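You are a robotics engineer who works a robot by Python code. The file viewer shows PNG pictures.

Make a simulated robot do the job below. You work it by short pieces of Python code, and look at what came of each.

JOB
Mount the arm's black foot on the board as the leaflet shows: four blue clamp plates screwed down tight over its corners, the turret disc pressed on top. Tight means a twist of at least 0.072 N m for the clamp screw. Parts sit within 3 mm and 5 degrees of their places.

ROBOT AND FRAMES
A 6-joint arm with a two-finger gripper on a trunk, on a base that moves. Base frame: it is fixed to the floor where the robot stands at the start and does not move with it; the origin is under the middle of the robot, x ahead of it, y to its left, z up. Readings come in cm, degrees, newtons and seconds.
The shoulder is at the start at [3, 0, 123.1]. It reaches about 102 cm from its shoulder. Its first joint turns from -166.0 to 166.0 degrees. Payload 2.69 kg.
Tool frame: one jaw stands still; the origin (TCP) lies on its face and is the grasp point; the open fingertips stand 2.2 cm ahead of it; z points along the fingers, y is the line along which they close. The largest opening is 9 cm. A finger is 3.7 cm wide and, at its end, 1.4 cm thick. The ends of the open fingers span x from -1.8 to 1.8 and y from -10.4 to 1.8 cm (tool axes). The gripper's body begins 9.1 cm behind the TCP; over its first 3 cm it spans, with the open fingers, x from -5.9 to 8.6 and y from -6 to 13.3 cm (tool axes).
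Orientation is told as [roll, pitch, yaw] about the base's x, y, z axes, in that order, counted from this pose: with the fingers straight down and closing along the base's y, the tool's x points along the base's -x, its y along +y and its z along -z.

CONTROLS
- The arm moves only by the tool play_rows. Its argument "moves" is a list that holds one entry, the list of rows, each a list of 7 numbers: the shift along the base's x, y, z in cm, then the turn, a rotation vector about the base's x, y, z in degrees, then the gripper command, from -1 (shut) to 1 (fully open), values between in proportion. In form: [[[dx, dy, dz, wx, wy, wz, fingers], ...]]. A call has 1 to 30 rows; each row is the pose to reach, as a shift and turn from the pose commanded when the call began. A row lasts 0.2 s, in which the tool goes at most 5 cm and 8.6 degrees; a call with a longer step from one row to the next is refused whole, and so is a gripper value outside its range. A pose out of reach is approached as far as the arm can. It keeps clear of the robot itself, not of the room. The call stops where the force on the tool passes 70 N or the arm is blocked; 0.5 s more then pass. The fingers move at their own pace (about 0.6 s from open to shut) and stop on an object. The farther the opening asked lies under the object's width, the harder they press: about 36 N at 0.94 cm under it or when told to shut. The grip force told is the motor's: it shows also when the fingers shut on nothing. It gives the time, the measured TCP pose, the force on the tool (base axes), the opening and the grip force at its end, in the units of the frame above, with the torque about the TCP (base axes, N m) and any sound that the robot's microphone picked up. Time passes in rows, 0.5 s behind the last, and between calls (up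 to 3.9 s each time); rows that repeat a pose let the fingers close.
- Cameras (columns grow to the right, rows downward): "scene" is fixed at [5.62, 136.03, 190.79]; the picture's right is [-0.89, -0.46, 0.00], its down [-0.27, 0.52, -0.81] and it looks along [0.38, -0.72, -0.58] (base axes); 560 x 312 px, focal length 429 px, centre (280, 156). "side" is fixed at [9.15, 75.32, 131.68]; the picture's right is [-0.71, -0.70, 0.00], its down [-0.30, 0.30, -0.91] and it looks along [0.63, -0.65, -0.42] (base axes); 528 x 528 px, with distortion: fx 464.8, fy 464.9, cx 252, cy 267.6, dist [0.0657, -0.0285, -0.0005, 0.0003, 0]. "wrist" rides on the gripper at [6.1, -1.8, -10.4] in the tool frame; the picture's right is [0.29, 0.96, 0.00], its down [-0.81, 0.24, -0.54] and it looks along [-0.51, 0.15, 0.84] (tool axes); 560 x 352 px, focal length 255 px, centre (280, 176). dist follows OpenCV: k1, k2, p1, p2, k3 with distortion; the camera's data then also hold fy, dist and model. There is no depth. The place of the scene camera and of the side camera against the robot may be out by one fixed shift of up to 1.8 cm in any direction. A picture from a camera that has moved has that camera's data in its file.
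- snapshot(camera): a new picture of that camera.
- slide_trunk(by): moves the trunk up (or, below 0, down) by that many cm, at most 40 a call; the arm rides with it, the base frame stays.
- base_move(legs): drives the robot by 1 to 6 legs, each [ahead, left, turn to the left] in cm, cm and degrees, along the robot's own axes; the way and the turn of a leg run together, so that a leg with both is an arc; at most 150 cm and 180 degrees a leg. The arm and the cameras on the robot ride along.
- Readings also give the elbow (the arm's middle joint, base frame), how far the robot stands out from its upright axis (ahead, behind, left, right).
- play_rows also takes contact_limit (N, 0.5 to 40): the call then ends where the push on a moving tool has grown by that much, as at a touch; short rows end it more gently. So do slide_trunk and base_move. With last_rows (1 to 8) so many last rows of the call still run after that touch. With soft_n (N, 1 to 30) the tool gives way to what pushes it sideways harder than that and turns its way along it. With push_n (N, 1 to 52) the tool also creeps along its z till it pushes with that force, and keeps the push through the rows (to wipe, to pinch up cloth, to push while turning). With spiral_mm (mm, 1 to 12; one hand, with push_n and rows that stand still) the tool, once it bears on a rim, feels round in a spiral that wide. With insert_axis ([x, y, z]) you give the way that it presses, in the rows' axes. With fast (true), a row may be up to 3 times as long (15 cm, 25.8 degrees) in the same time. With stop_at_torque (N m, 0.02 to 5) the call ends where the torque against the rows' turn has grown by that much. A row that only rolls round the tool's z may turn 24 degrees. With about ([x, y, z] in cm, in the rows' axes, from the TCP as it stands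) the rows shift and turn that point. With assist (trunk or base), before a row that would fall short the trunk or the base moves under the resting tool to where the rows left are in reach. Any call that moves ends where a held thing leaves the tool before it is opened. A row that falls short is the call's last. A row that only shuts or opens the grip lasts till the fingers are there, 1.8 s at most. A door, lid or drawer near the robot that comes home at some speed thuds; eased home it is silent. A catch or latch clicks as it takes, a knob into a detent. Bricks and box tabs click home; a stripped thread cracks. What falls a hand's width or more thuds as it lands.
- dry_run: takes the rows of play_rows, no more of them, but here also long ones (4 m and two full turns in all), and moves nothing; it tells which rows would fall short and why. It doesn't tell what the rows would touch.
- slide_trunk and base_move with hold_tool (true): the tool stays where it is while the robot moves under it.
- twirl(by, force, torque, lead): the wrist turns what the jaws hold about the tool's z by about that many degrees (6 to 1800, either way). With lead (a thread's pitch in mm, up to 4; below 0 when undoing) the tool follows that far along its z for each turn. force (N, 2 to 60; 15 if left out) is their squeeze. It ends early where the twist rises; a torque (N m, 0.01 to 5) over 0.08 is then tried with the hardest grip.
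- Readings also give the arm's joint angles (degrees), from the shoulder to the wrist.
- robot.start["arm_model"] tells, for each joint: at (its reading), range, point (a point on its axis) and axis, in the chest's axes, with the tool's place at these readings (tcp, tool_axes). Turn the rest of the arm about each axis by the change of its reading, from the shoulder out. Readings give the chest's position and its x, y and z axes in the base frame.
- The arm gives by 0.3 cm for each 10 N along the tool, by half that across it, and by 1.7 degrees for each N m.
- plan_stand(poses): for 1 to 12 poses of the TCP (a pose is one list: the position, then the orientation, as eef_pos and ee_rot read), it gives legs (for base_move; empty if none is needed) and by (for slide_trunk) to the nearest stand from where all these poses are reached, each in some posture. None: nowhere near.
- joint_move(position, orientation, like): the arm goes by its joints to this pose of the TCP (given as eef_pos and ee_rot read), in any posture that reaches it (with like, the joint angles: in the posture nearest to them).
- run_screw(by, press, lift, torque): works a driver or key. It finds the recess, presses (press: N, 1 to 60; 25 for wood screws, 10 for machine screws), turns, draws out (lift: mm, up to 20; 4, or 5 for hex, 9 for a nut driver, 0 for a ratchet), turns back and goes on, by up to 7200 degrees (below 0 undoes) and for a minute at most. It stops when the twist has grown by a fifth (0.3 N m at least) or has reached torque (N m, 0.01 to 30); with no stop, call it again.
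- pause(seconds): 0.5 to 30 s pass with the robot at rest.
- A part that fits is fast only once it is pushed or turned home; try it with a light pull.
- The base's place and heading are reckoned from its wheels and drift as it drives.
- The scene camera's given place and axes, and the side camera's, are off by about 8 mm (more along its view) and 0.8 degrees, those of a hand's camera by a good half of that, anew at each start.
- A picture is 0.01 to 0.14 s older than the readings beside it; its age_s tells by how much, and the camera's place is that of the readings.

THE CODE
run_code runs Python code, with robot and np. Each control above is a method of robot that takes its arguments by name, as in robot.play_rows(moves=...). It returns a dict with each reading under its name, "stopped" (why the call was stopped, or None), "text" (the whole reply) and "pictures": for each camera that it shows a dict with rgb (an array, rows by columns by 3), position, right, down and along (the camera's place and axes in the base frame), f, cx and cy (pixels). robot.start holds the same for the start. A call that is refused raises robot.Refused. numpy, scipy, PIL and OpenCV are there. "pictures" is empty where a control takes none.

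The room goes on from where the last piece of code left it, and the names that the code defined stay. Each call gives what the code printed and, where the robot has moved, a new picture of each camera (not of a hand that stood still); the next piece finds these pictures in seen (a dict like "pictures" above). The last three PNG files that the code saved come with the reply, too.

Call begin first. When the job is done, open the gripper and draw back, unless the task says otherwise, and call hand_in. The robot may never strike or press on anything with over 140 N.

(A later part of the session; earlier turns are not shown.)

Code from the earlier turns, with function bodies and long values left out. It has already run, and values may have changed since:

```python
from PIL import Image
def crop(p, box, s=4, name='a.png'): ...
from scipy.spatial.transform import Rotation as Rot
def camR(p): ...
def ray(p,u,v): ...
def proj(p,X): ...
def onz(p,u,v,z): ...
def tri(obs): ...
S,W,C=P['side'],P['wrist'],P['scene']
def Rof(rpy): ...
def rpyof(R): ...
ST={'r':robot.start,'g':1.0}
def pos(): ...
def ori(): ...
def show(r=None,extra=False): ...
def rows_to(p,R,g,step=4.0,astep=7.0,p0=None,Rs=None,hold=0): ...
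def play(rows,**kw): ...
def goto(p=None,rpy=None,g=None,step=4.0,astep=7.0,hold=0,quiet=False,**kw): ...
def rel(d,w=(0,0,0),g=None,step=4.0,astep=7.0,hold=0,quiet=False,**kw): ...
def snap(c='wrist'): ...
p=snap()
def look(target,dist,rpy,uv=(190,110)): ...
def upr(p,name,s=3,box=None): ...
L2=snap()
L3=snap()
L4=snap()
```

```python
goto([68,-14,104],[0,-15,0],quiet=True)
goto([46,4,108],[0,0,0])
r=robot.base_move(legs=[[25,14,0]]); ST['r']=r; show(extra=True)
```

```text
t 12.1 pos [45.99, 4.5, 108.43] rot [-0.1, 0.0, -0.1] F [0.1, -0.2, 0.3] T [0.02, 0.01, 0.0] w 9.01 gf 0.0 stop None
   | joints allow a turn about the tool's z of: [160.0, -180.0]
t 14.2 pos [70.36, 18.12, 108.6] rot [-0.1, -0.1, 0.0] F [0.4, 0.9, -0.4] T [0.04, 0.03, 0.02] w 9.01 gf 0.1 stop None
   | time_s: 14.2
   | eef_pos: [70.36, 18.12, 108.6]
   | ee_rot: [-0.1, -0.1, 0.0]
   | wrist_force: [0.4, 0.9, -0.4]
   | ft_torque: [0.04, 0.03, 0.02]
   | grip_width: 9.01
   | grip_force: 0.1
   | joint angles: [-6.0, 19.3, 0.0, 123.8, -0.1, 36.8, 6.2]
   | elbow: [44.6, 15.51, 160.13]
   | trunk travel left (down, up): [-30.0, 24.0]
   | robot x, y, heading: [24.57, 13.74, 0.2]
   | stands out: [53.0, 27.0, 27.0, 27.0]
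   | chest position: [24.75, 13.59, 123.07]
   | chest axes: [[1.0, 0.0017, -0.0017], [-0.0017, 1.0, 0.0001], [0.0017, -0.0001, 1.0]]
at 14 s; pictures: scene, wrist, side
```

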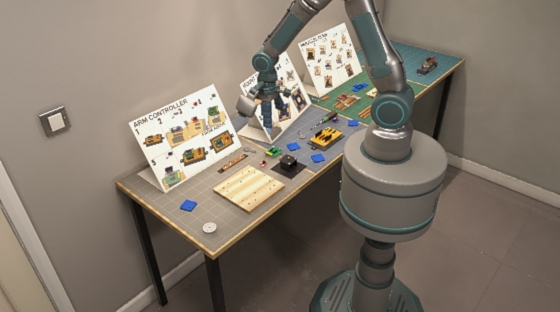

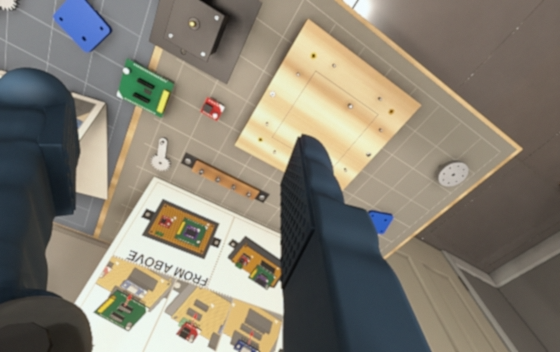

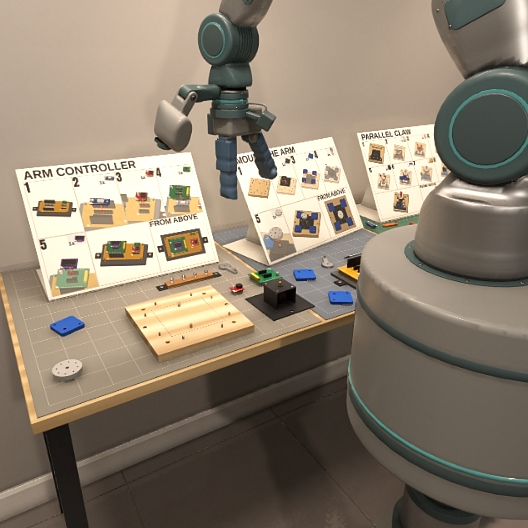

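```python
import pickle
V={}
def view(name,p=None,rpy=None,g=None,save=None,s=3,**kw):
    if p is not None or rpy is not None or g is not None:
        goto(p,rpy,g,quiet=True,**kw)
    r=robot.pause(seconds=0.5); ST['r']=r
    pic=snap(); pic=dict(pic); pic['tcp']=pos(); pic['R']=ori(); pic['w']=r['grip_width']; V[name]=pic
    print(name,r['eef_pos'],r['ee_rot'],r['grip_width'],r['wrist_force'])
    if save: Image.fromarray(pic['rgb']).resize((560*s,352*s),Image.BICUBIC).save(save)
    return pic
view('b0',[68,27,96],[0,0,0],save='a.png')
view('b1',[72,34,92],[0,0,-16],save='b.png')
view('f0',[66,11,94],[0,0,-16],save='c.png')
for k in ['b0','b1','f0']:
    p=V[k]; print(p['R'].T@(p['position']-p['tcp']), (camR(p)@p['R']).ravel())
```

```text
b0 [68.34, 27.09, 95.79] [-0.1, 0.0, 0.0] 9.01 [0.4, -0.2, 0.4]
b1 [72.05, 33.9, 91.89] [0.1, 0.0, -16.1] 9.01 [-0.1, -0.6, -0.4]
f0 [66.14, 10.81, 94.34] [0.1, -0.1, -16.1] 9.01 [-0.3, -0.3, -0.8]
[  6.15   -1.868 -10.357] [ 0.288  0.958  0.001 -0.809  0.243 -0.535 -0.512  0.153  0.845]
[  6.246  -1.961 -10.613] [ 0.291  0.957  0.001 -0.808  0.246 -0.535 -0.512  0.155  0.845]
[  6.169  -1.768 -10.404] [ 0.29   0.957 -0.001 -0.81   0.244 -0.533 -0.51   0.155  0.846]
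at 20 s; pictures: scene, wrist, side, a.png, b.png, c.png
```

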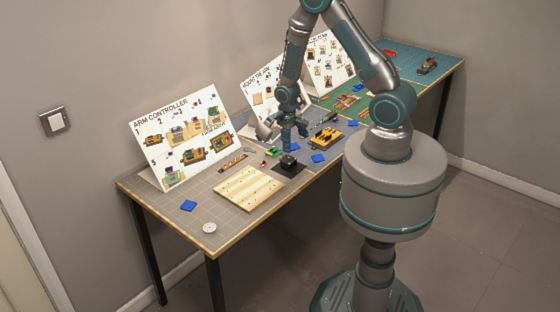

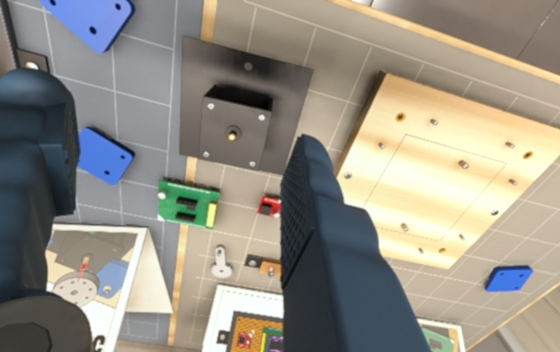

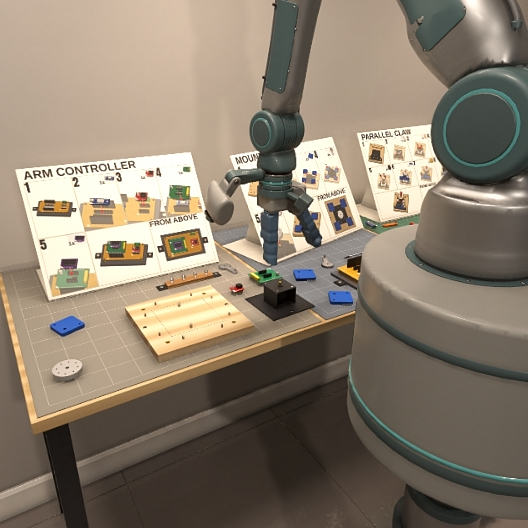

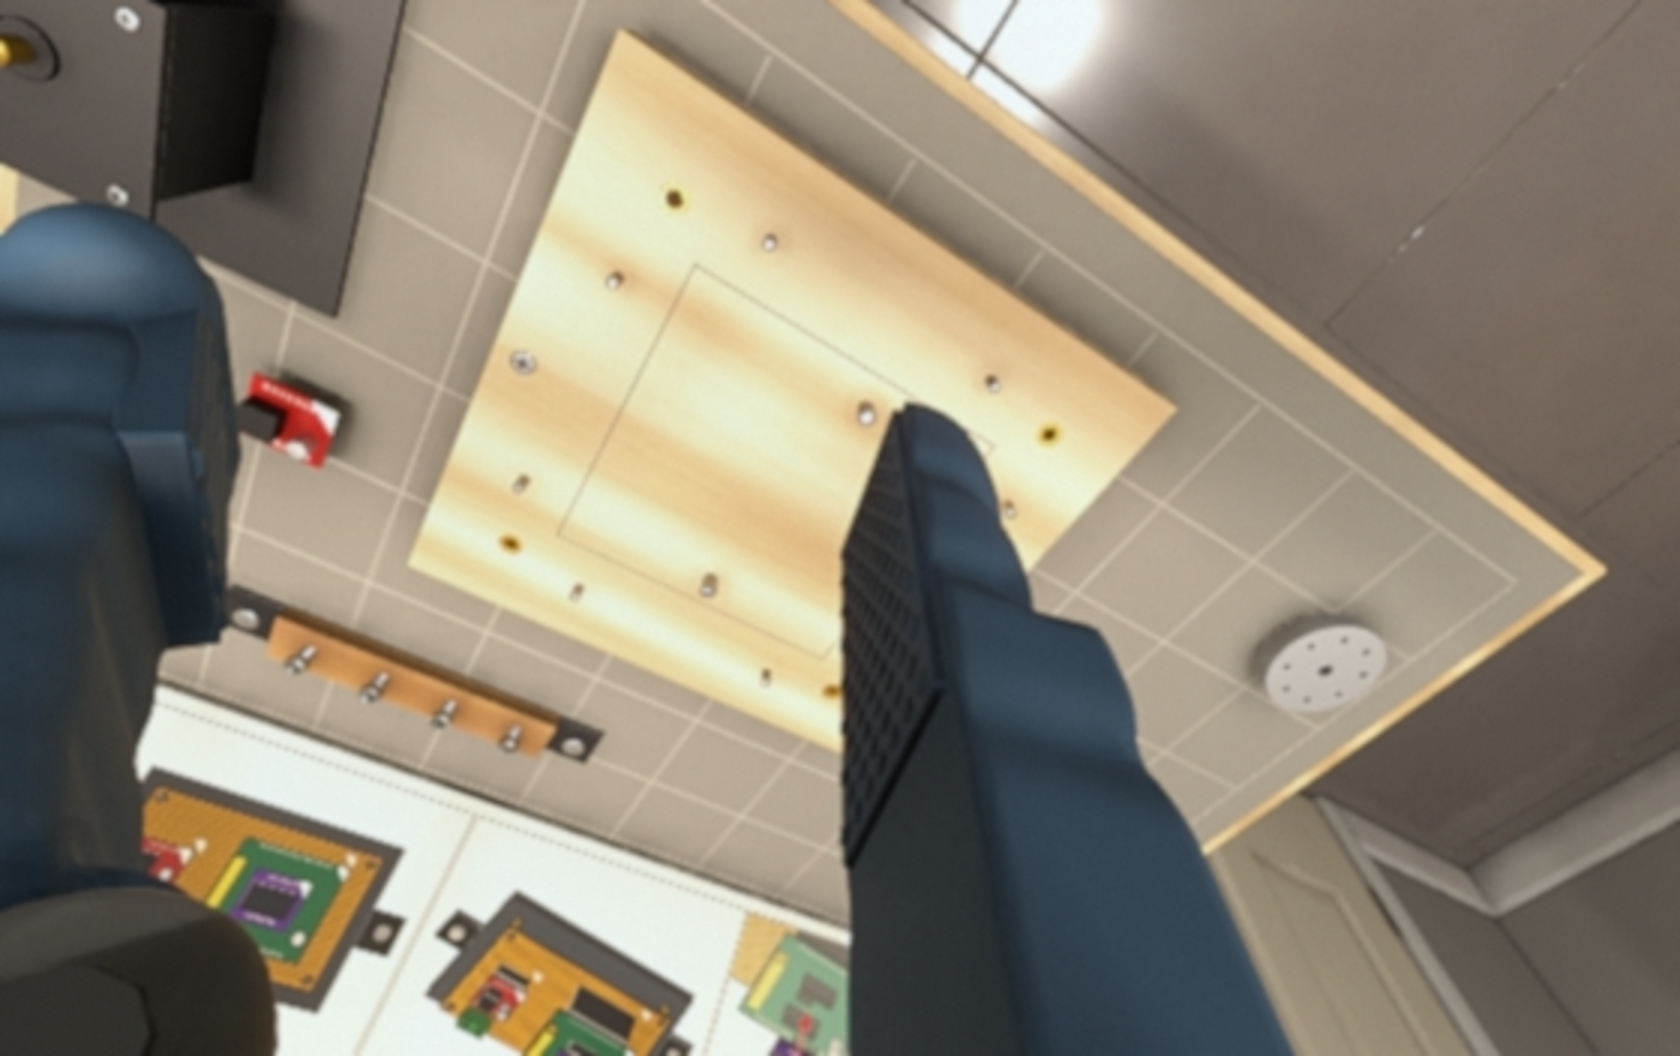

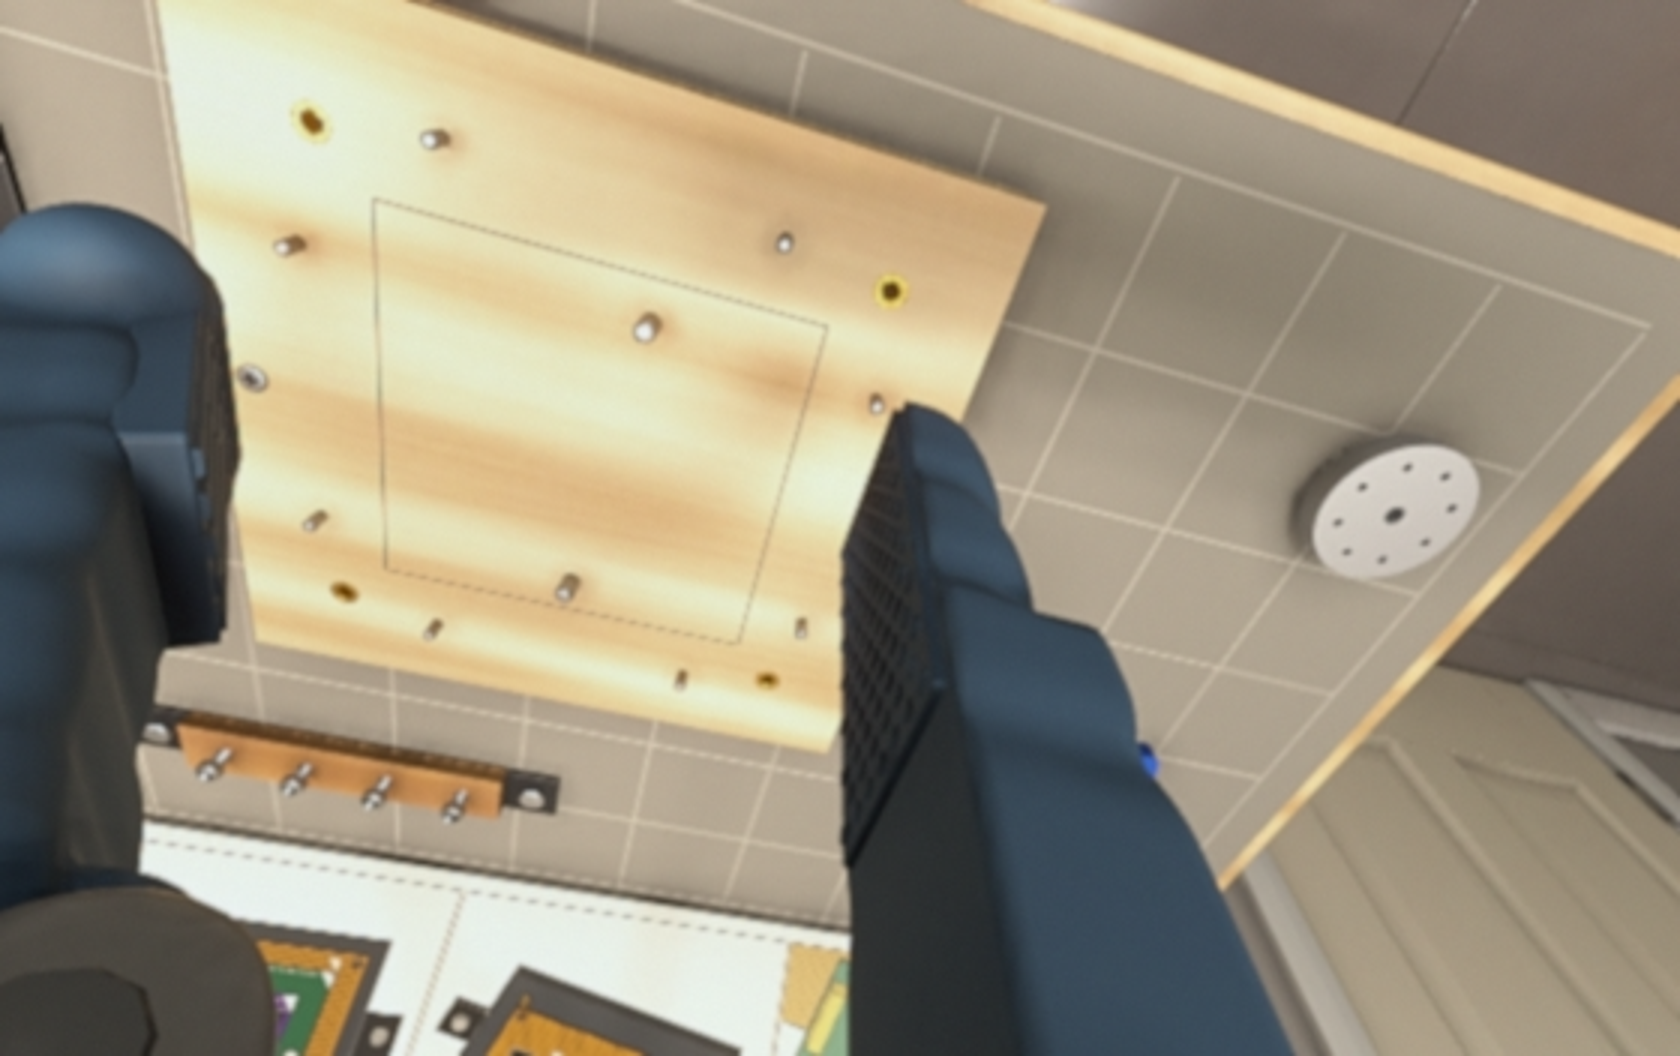

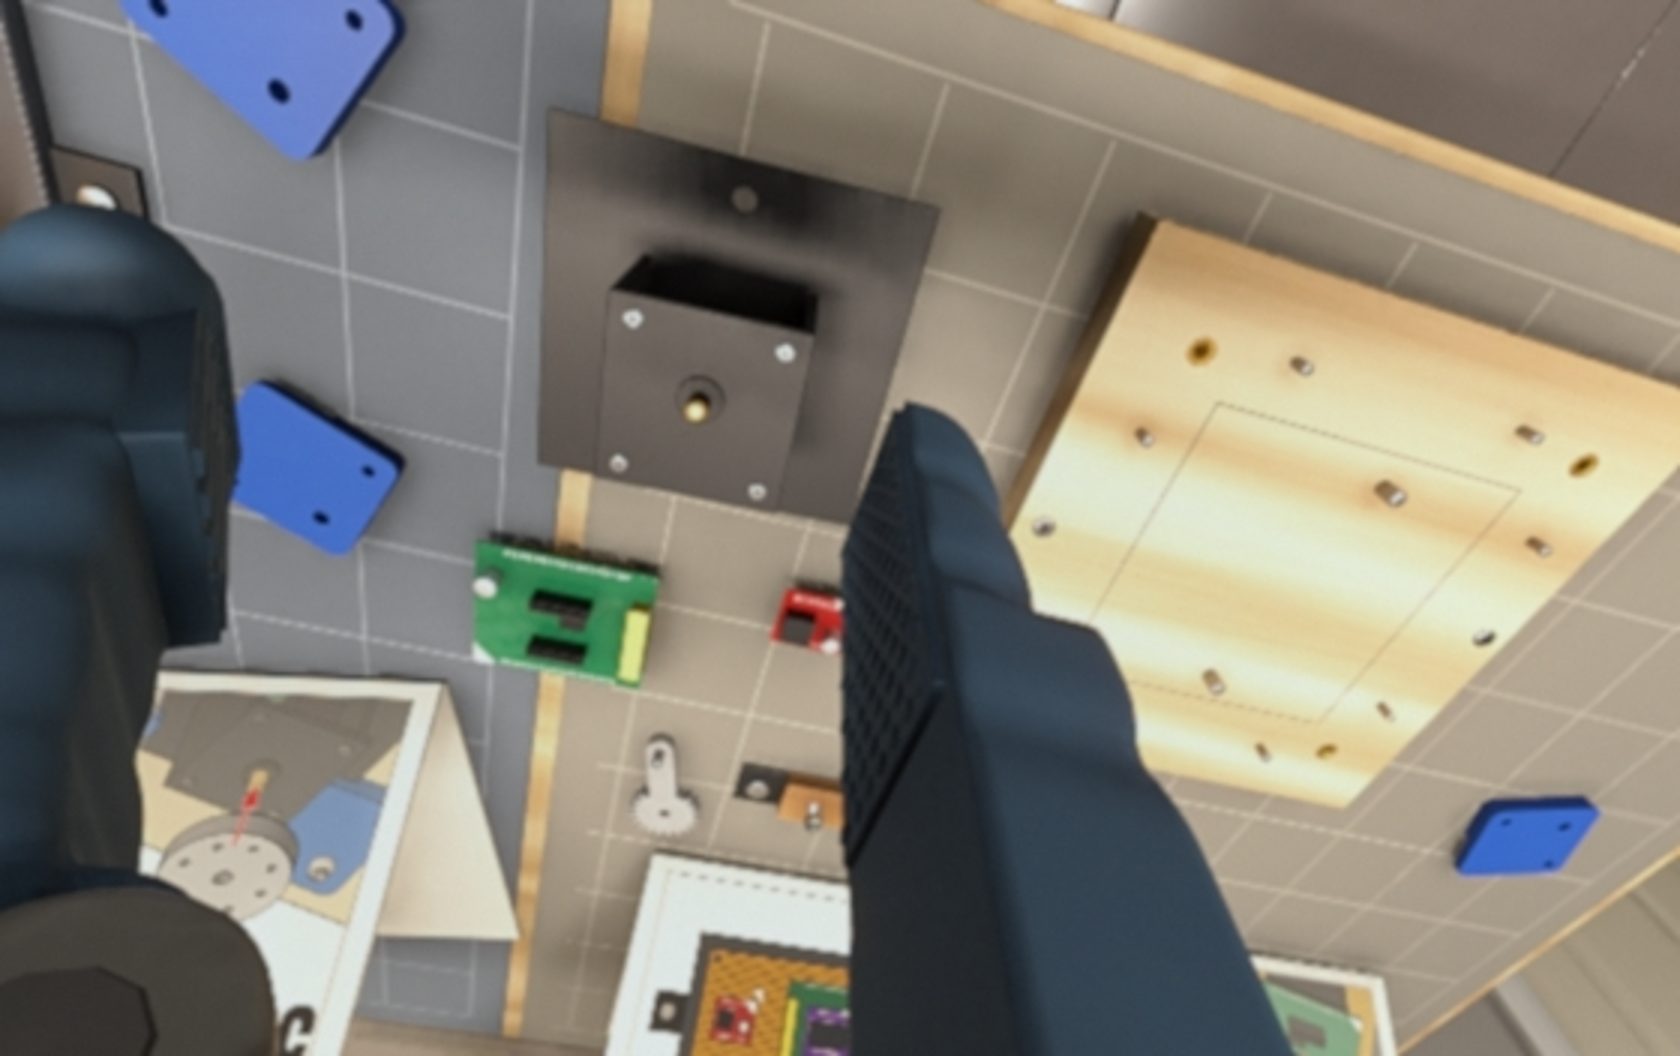

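```python
r=robot.snapshot(camera='wrist'); print(r['text']); print(r['pictures']['wrist']['position'], V['f0']['position'])
ST['cp']=pos(); ST['cR']=ori(); LOG=[]
def play(rows,**kw):
    r=robot.play_rows(moves=[rows],**kw); ST['r']=r; ST['g']=rows[-1][6]
    if r['stopped'] or any(k in kw for k in ('push_n','soft_n','about','assist')):
        ST['cp']=pos(); ST['cR']=ori(); LOG.append(None)
    else:
        ST['cp']=ST['cp']+np.array(rows[-1][:3]); ST['cR']=Rot.from_rotvec(rows[-1][3:6],degrees=True).as_matrix()@ST['cR']
        LOG.append((ST['cp'].copy(),ST['cR'].copy(),pos(),ori(),r['pictures'].get('wrist',{}).get('position')))
    return r
def goto(p=None,rpy=None,g=None,step=4.0,astep=7.0,hold=0,quiet=False,**kw):
    p=ST['cp'] if p is None else np.array(p,float)
    R=ST['cR'] if rpy is None else (np.array(rpy) if np.shape(rpy)==(3,3) else Rof(rpy))
    g=ST['g'] if g is None else g
    for k in range(8):
        rows=rows_to(p,R,g,step,astep,p0=ST['cp'],Rs=ST['cR'],hold=hold)
        r=play(rows[:30],**kw)
        if len(rows)<=30 or r['stopped']: break
    if not quiet or r['stopped']: show()
    return r
def view(name,p=None,rpy=None,g=None,save=None,s=3,**kw):
    if p is not None or rpy is not None or g is not None:
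        goto(p,rpy,g,quiet=True,hold=1,**kw)
    r=robot.snapshot(camera='wrist')
    pic=dict(r['pictures']['wrist']); r=ST['r']
    pic['tcp']=pos(); pic['R']=ori(); pic['w']=r['grip_width']; pic['cp']=ST['cp'].copy(); pic['cR']=ST['cR'].copy(); pic['q']=r['joint angles']; V[name]=pic
    print(name,r['eef_pos'],r['ee_rot'],r['grip_width'],r['wrist_force'],'cmd',ST['cp'])
    if save: Image.fromarray(pic['rgb']).resize((int(560*s),int(352*s)),Image.BICUBIC).save(save)
    return pic
goto([60,40,105],[0,0,-45])
ims=[];ws=[]
for g in [1,0.3,-0.3,-0.8,-1]:
    p=view('g%s'%g,g=g); s=snap('side'); V['sg%s'%g]=s
    uv=proj(s,pos())[0]; 
    ims.append(np.array(Image.fromarray(s['rgb']).crop((int(uv[0])-90,int(uv[1])-150,int(uv[0])+110,int(uv[1])+50)).resize((600,600),Image.BICUBIC)))
    ws.append(p['rgb'])
Image.fromarray(np.vstack([np.hstack(ims[:3]),np.hstack(ims[2:])])).save('a.png')
Image.fromarray(np.vstack([np.hstack(ws[1:3]),np.hstack(ws[3:])])).resize((1680,1056),Image.BICUBIC).save('b.png')
```

```text
taken
[ 59.7   10.81 104.73] [ 59.7   10.81 104.73]
t 23.0 pos [59.85, 40.29, 104.63] rot [-0.3, 0.3, -44.9] F [0.2, 0.4, 0.1] T [0.01, 0.01, -0.01] w 9.01 gf 0.1 stop None
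   | joints allow a turn about the tool's z of: [90.0, -250.0]
g1 [59.86, 40.29, 104.64] [-0.3, 0.3, -44.9] 9.01 [-0.3, 0.1, -0.6] cmd [ 60.  40. 105.]
g0.3 [59.66, 40.39, 104.7] [-0.2, 0.2, -44.9] 5.9 [0.5, -0.9, -0.7] cmd [ 60.  40. 105.]
g-0.3 [59.73, 40.22, 104.8] [-0.2, 0.2, -44.9] 3.22 [-0.3, -0.3, 0.1] cmd [ 60.  40. 105.]
g-0.8 [59.7, 40.36, 104.59] [-0.3, 0.2, -44.9] 1.02 [0.1, 1.1, -0.3] cmd [ 60.  40. 105.]
g-1 [59.77, 40.32, 104.74] [-0.4, 0.1, -45.0] 0.0 [0.2, 0.2, -0.4] cmd [ 60.  40. 105.]
at 27 s; pictures: scene, wrist, side, a.png, b.png
```

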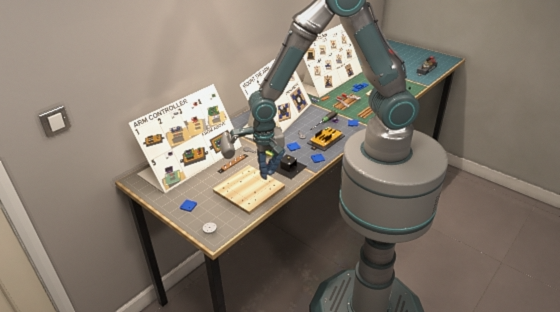

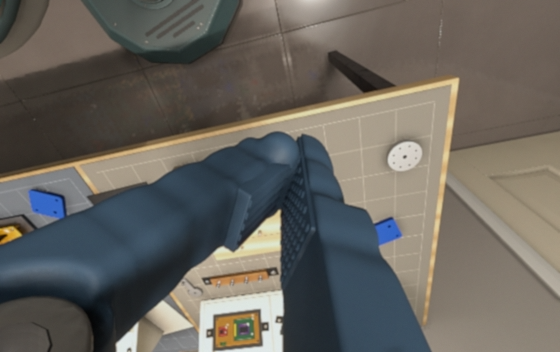

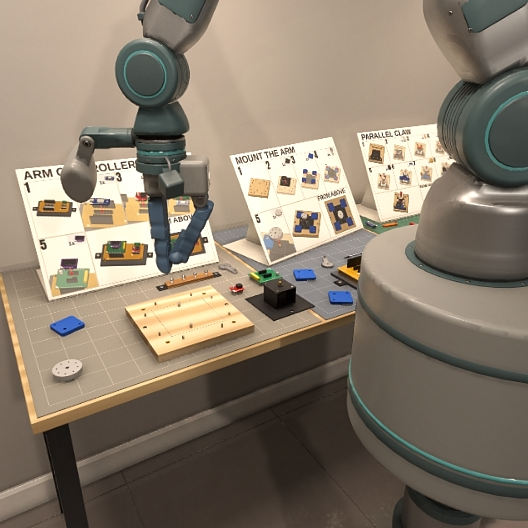

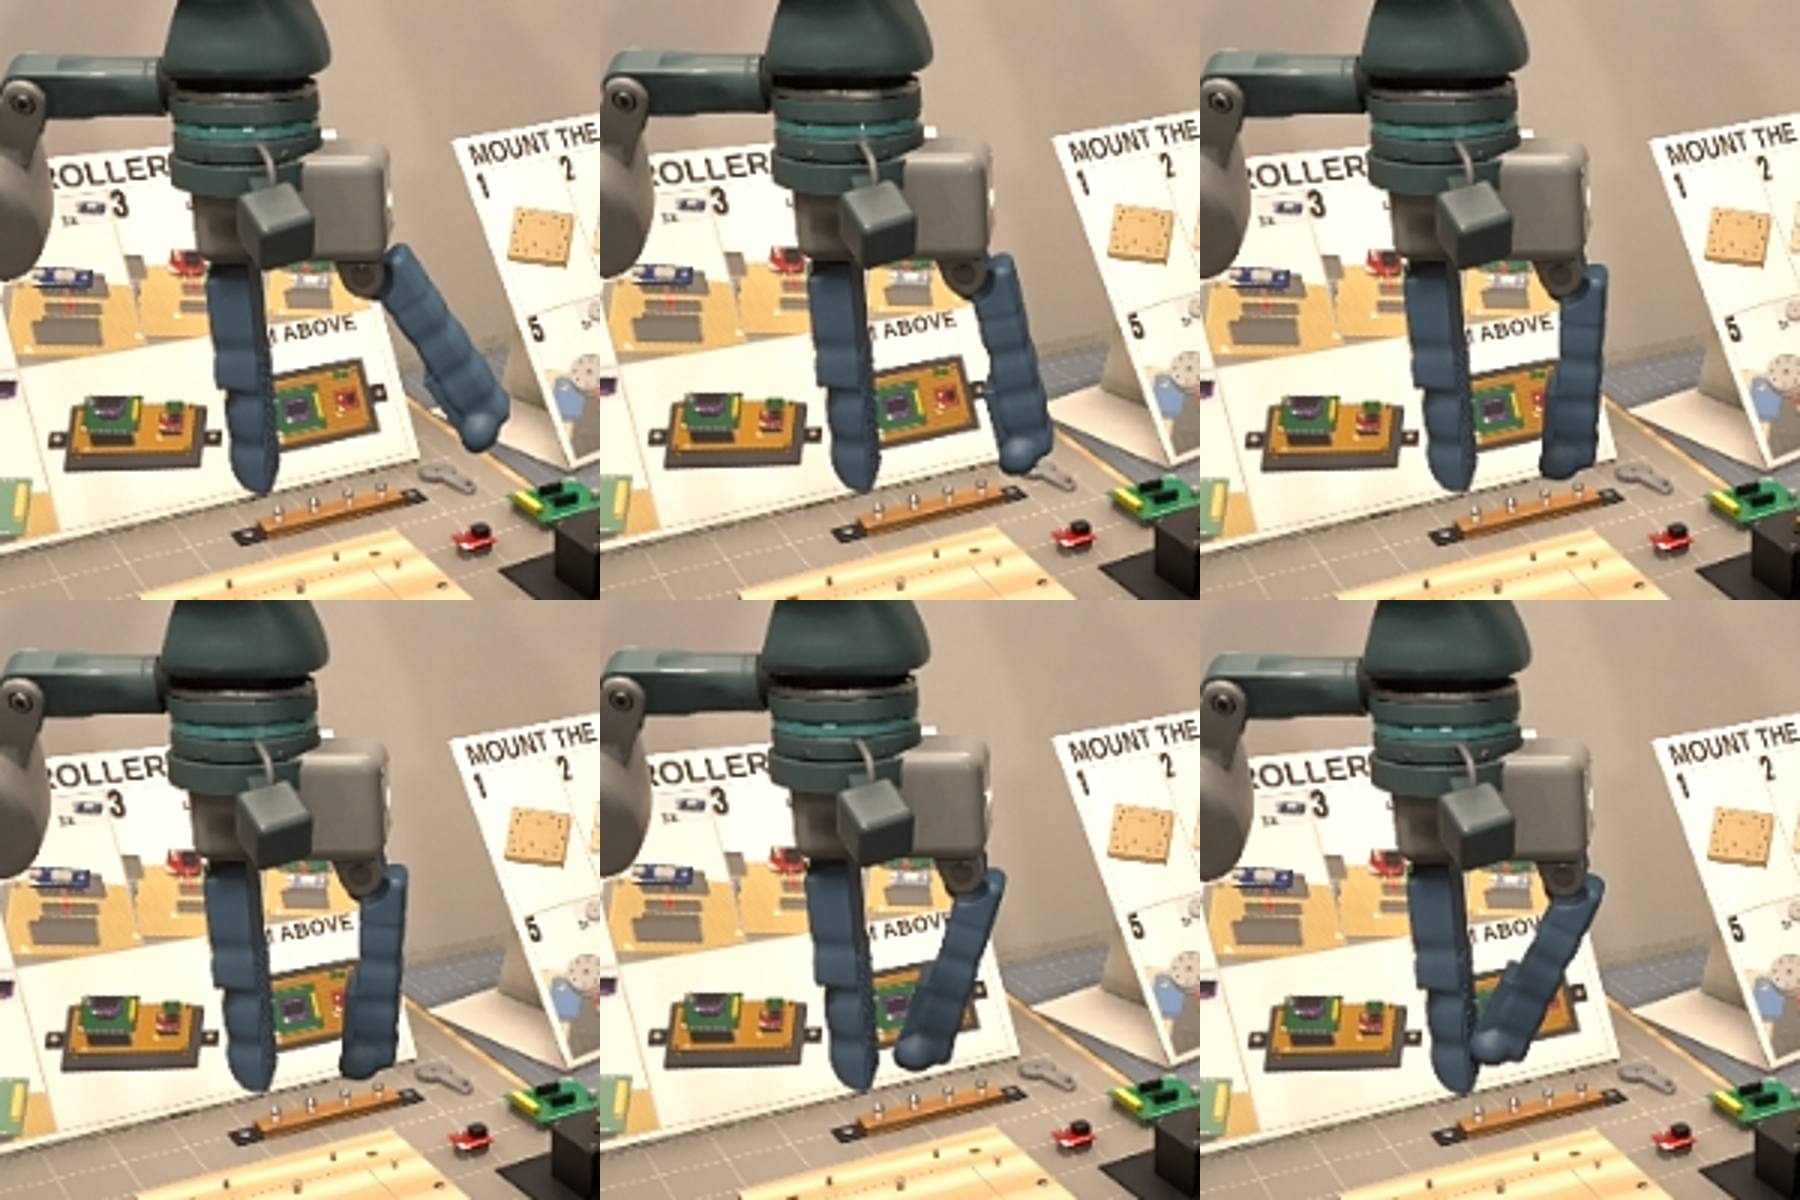

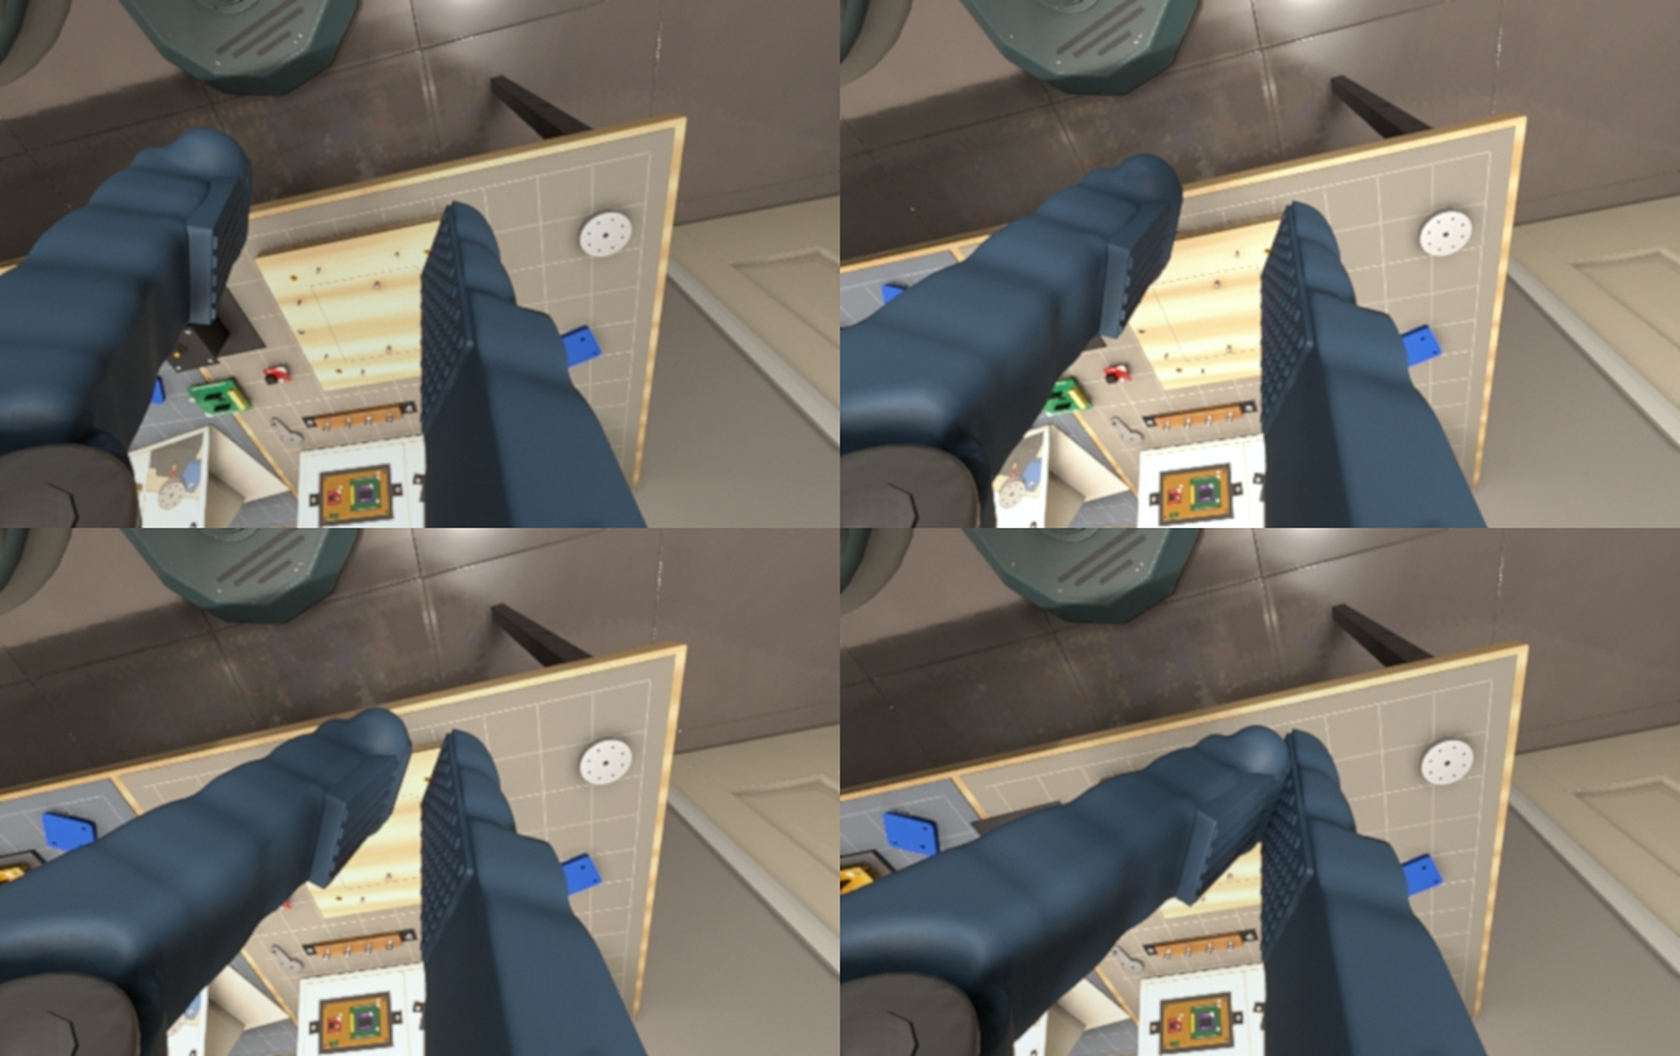

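```python
for k in ['g1','g0.3','g-0.3','g-0.8','g-1']:
    p=V[k]; print(p['position'],p['R'].T@(p['position']-p['tcp']), (camR(p)@p['R']).ravel(),p['q'])
B=np.array([74.5,27,83.])
cal=[]
specs=[([0,0,-16],20,(200,120)),([0,0,-16],26,(400,90)),([0,0,-60],21,(200,110)),([0,0,-105],21,(200,110)),([0,0,-150],23,(200,110)),([0,0,-105],28,(380,80)),
       ([0,15,-16],22,(190,150)),([0,-20,-16],22,(220,80)),([0,0,30],21,(200,110)),([0,0,75],21,(200,110)),([0,0,75],28,(380,80)),([15,0,30],23,(200,110)),([-15,0,-16],23,(200,110))]
for rpy,d,uv in specs:
    t=look(B,d,rpy,uv); print(rpy,t)
```

```text
[ 54.08  43.51 115.16] [  6.422  -1.854 -10.477] [ 0.289  0.957  0.001 -0.808  0.244 -0.536 -0.514  0.154  0.844] [-39.4, 22.8, 0.0, 126.9, 0.5, 30.5, 83.9]
[ 54.05  43.32 115.13] [  6.078  -1.921 -10.402] [ 0.288  0.957 -0.    -0.808  0.243 -0.536 -0.513  0.155  0.844] [-39.5, 22.7, 0.0, 127.1, 0.4, 30.2, 84.2]
[ 54.08  43.31 115.17] [  6.219  -1.836 -10.342] [ 0.289  0.957  0.    -0.808  0.244 -0.536 -0.513  0.155  0.844] [-39.5, 22.7, 0.0, 127.0, 0.3, 30.5, 84.1]
[ 54.21  43.35 115.27] [  6.037  -1.813 -10.65 ] [ 0.289  0.957 -0.    -0.808  0.244 -0.536 -0.513  0.155  0.844] [-39.5, 22.8, 0.0, 126.8, 0.3, 30.6, 84.2]
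[ 54.18  43.42 115.24] [  6.163  -1.834 -10.477] [ 0.29   0.957 -0.002 -0.81   0.244 -0.533 -0.51   0.156  0.846] [-39.5, 22.8, 0.0, 126.9, 0.3, 30.6, 84.2]
[0, 0, -16] [74.293 32.906 90.56 ]
[0, 0, -16] [75.44  16.37  95.678]
[0, 0, -60] [78.895 31.31  91.715]
[0, 0, -105] [80.656 26.94  91.715]
[0, 0, -150] [79.638 22.625 93.536]
[0, 0, -105] [64.846 25.605 98.35 ]
[0, 15, -16] [73.713 33.696 92.131]
[0, -20, -16] [72.957 32.801 93.194]
[0, 0, 30] [70.19  31.395 91.715]
[0, 0, 75] [68.344 27.06  91.715]
[0, 0, 75] [84.154 28.395 98.35 ]
[15, 0, 30] [70.834 28.826 94.822]
[-15, 0, -16] [74.77  36.148 91.531]
at 27 s; pictures: none, as the robot has not moved
```

```python
specs[4]=([0,0,-140],23,(200,110))
goto([70,33,98],[0,0,-16],g=1,quiet=True)
for i,(rpy,d,uv) in enumerate(specs):
    t=np.round(look(B,d,rpy,uv),1)
    view('c%d'%i,t,rpy); cal.append('c%d'%i)
def sheet(names,name,cols=3,s=1):
    ims=[V[k]['rgb'] for k in names]
    while len(ims)%cols: ims.append(np.zeros_like(ims[0]))
    a=np.vstack([np.hstack(ims[i:i+cols]) for i in range(0,len(ims),cols)])
    Image.fromarray(a).resize((int(a.shape[1]*s),int(a.shape[0]*s)),Image.BICUBIC).save(name)
sheet(cal,'a.png')
```

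```text
c0 [73.76, 33.2, 90.16] [0.0, 0.4, -16.0] 8.97 [0.5, -0.3, 0.3] cmd [74.3 32.9 90.6]
c1 [74.98, 16.39, 95.58] [0.0, 0.4, -15.8] 8.97 [0.2, 0.4, -0.5] cmd [75.4 16.4 95.7]
c2 [78.54, 31.55, 91.54] [-0.3, 0.3, -60.0] 8.97 [-0.1, 0.1, -0.1] cmd [78.9 31.3 91.7]
c3 [80.29, 27.06, 91.5] [-0.2, 0.3, -105.0] 8.97 [-0.2, 0.1, -0.1] cmd [80.7 26.9 91.7]
c4 [80.1, 23.78, 93.5] [-0.4, 0.4, -139.9] 8.97 [-0.7, 0.1, 0.8] cmd [80.3 23.6 93.5]
c5 [64.38, 25.7, 98.36] [0.0, 0.0, -104.8] 8.97 [0.3, -0.1, -0.1] cmd [64.8 25.6 98.3]
c6 [73.41, 33.7, 91.81] [-0.3, 15.2, -15.9] 8.97 [0.0, 0.1, -0.5] cmd [73.7 33.7 92.1]
c7 [72.57, 32.95, 93.03] [-0.2, -19.5, -15.9] 8.97 [0.4, 0.5, 0.2] cmd [73.  32.8 93.2]
c8 [70.01, 31.47, 91.63] [-0.3, 0.2, 30.3] 8.97 [-0.7, 0.6, -0.1] cmd [70.2 31.4 91.7]
c9 [67.91, 27.29, 91.65] [-0.1, 0.2, 75.1] 8.97 [-0.5, 0.5, -0.3] cmd [68.3 27.1 91.7]
c10 [83.64, 28.36, 98.3] [0.0, 0.3, 75.0] 8.97 [0.4, 0.3, -0.4] cmd [84.2 28.4 98.3]
c11 [70.35, 28.85, 94.73] [14.8, 0.0, 30.1] 8.97 [-0.3, 0.5, 0.0] cmd [70.8 28.8 94.8]
c12 [74.36, 36.19, 91.39] [-15.1, 0.3, -16.0] 8.97 [0.4, 0.1, -1.0] cmd [74.8 36.1 91.5]
at 53 s; pictures: scene, wrist, side, a.png
```

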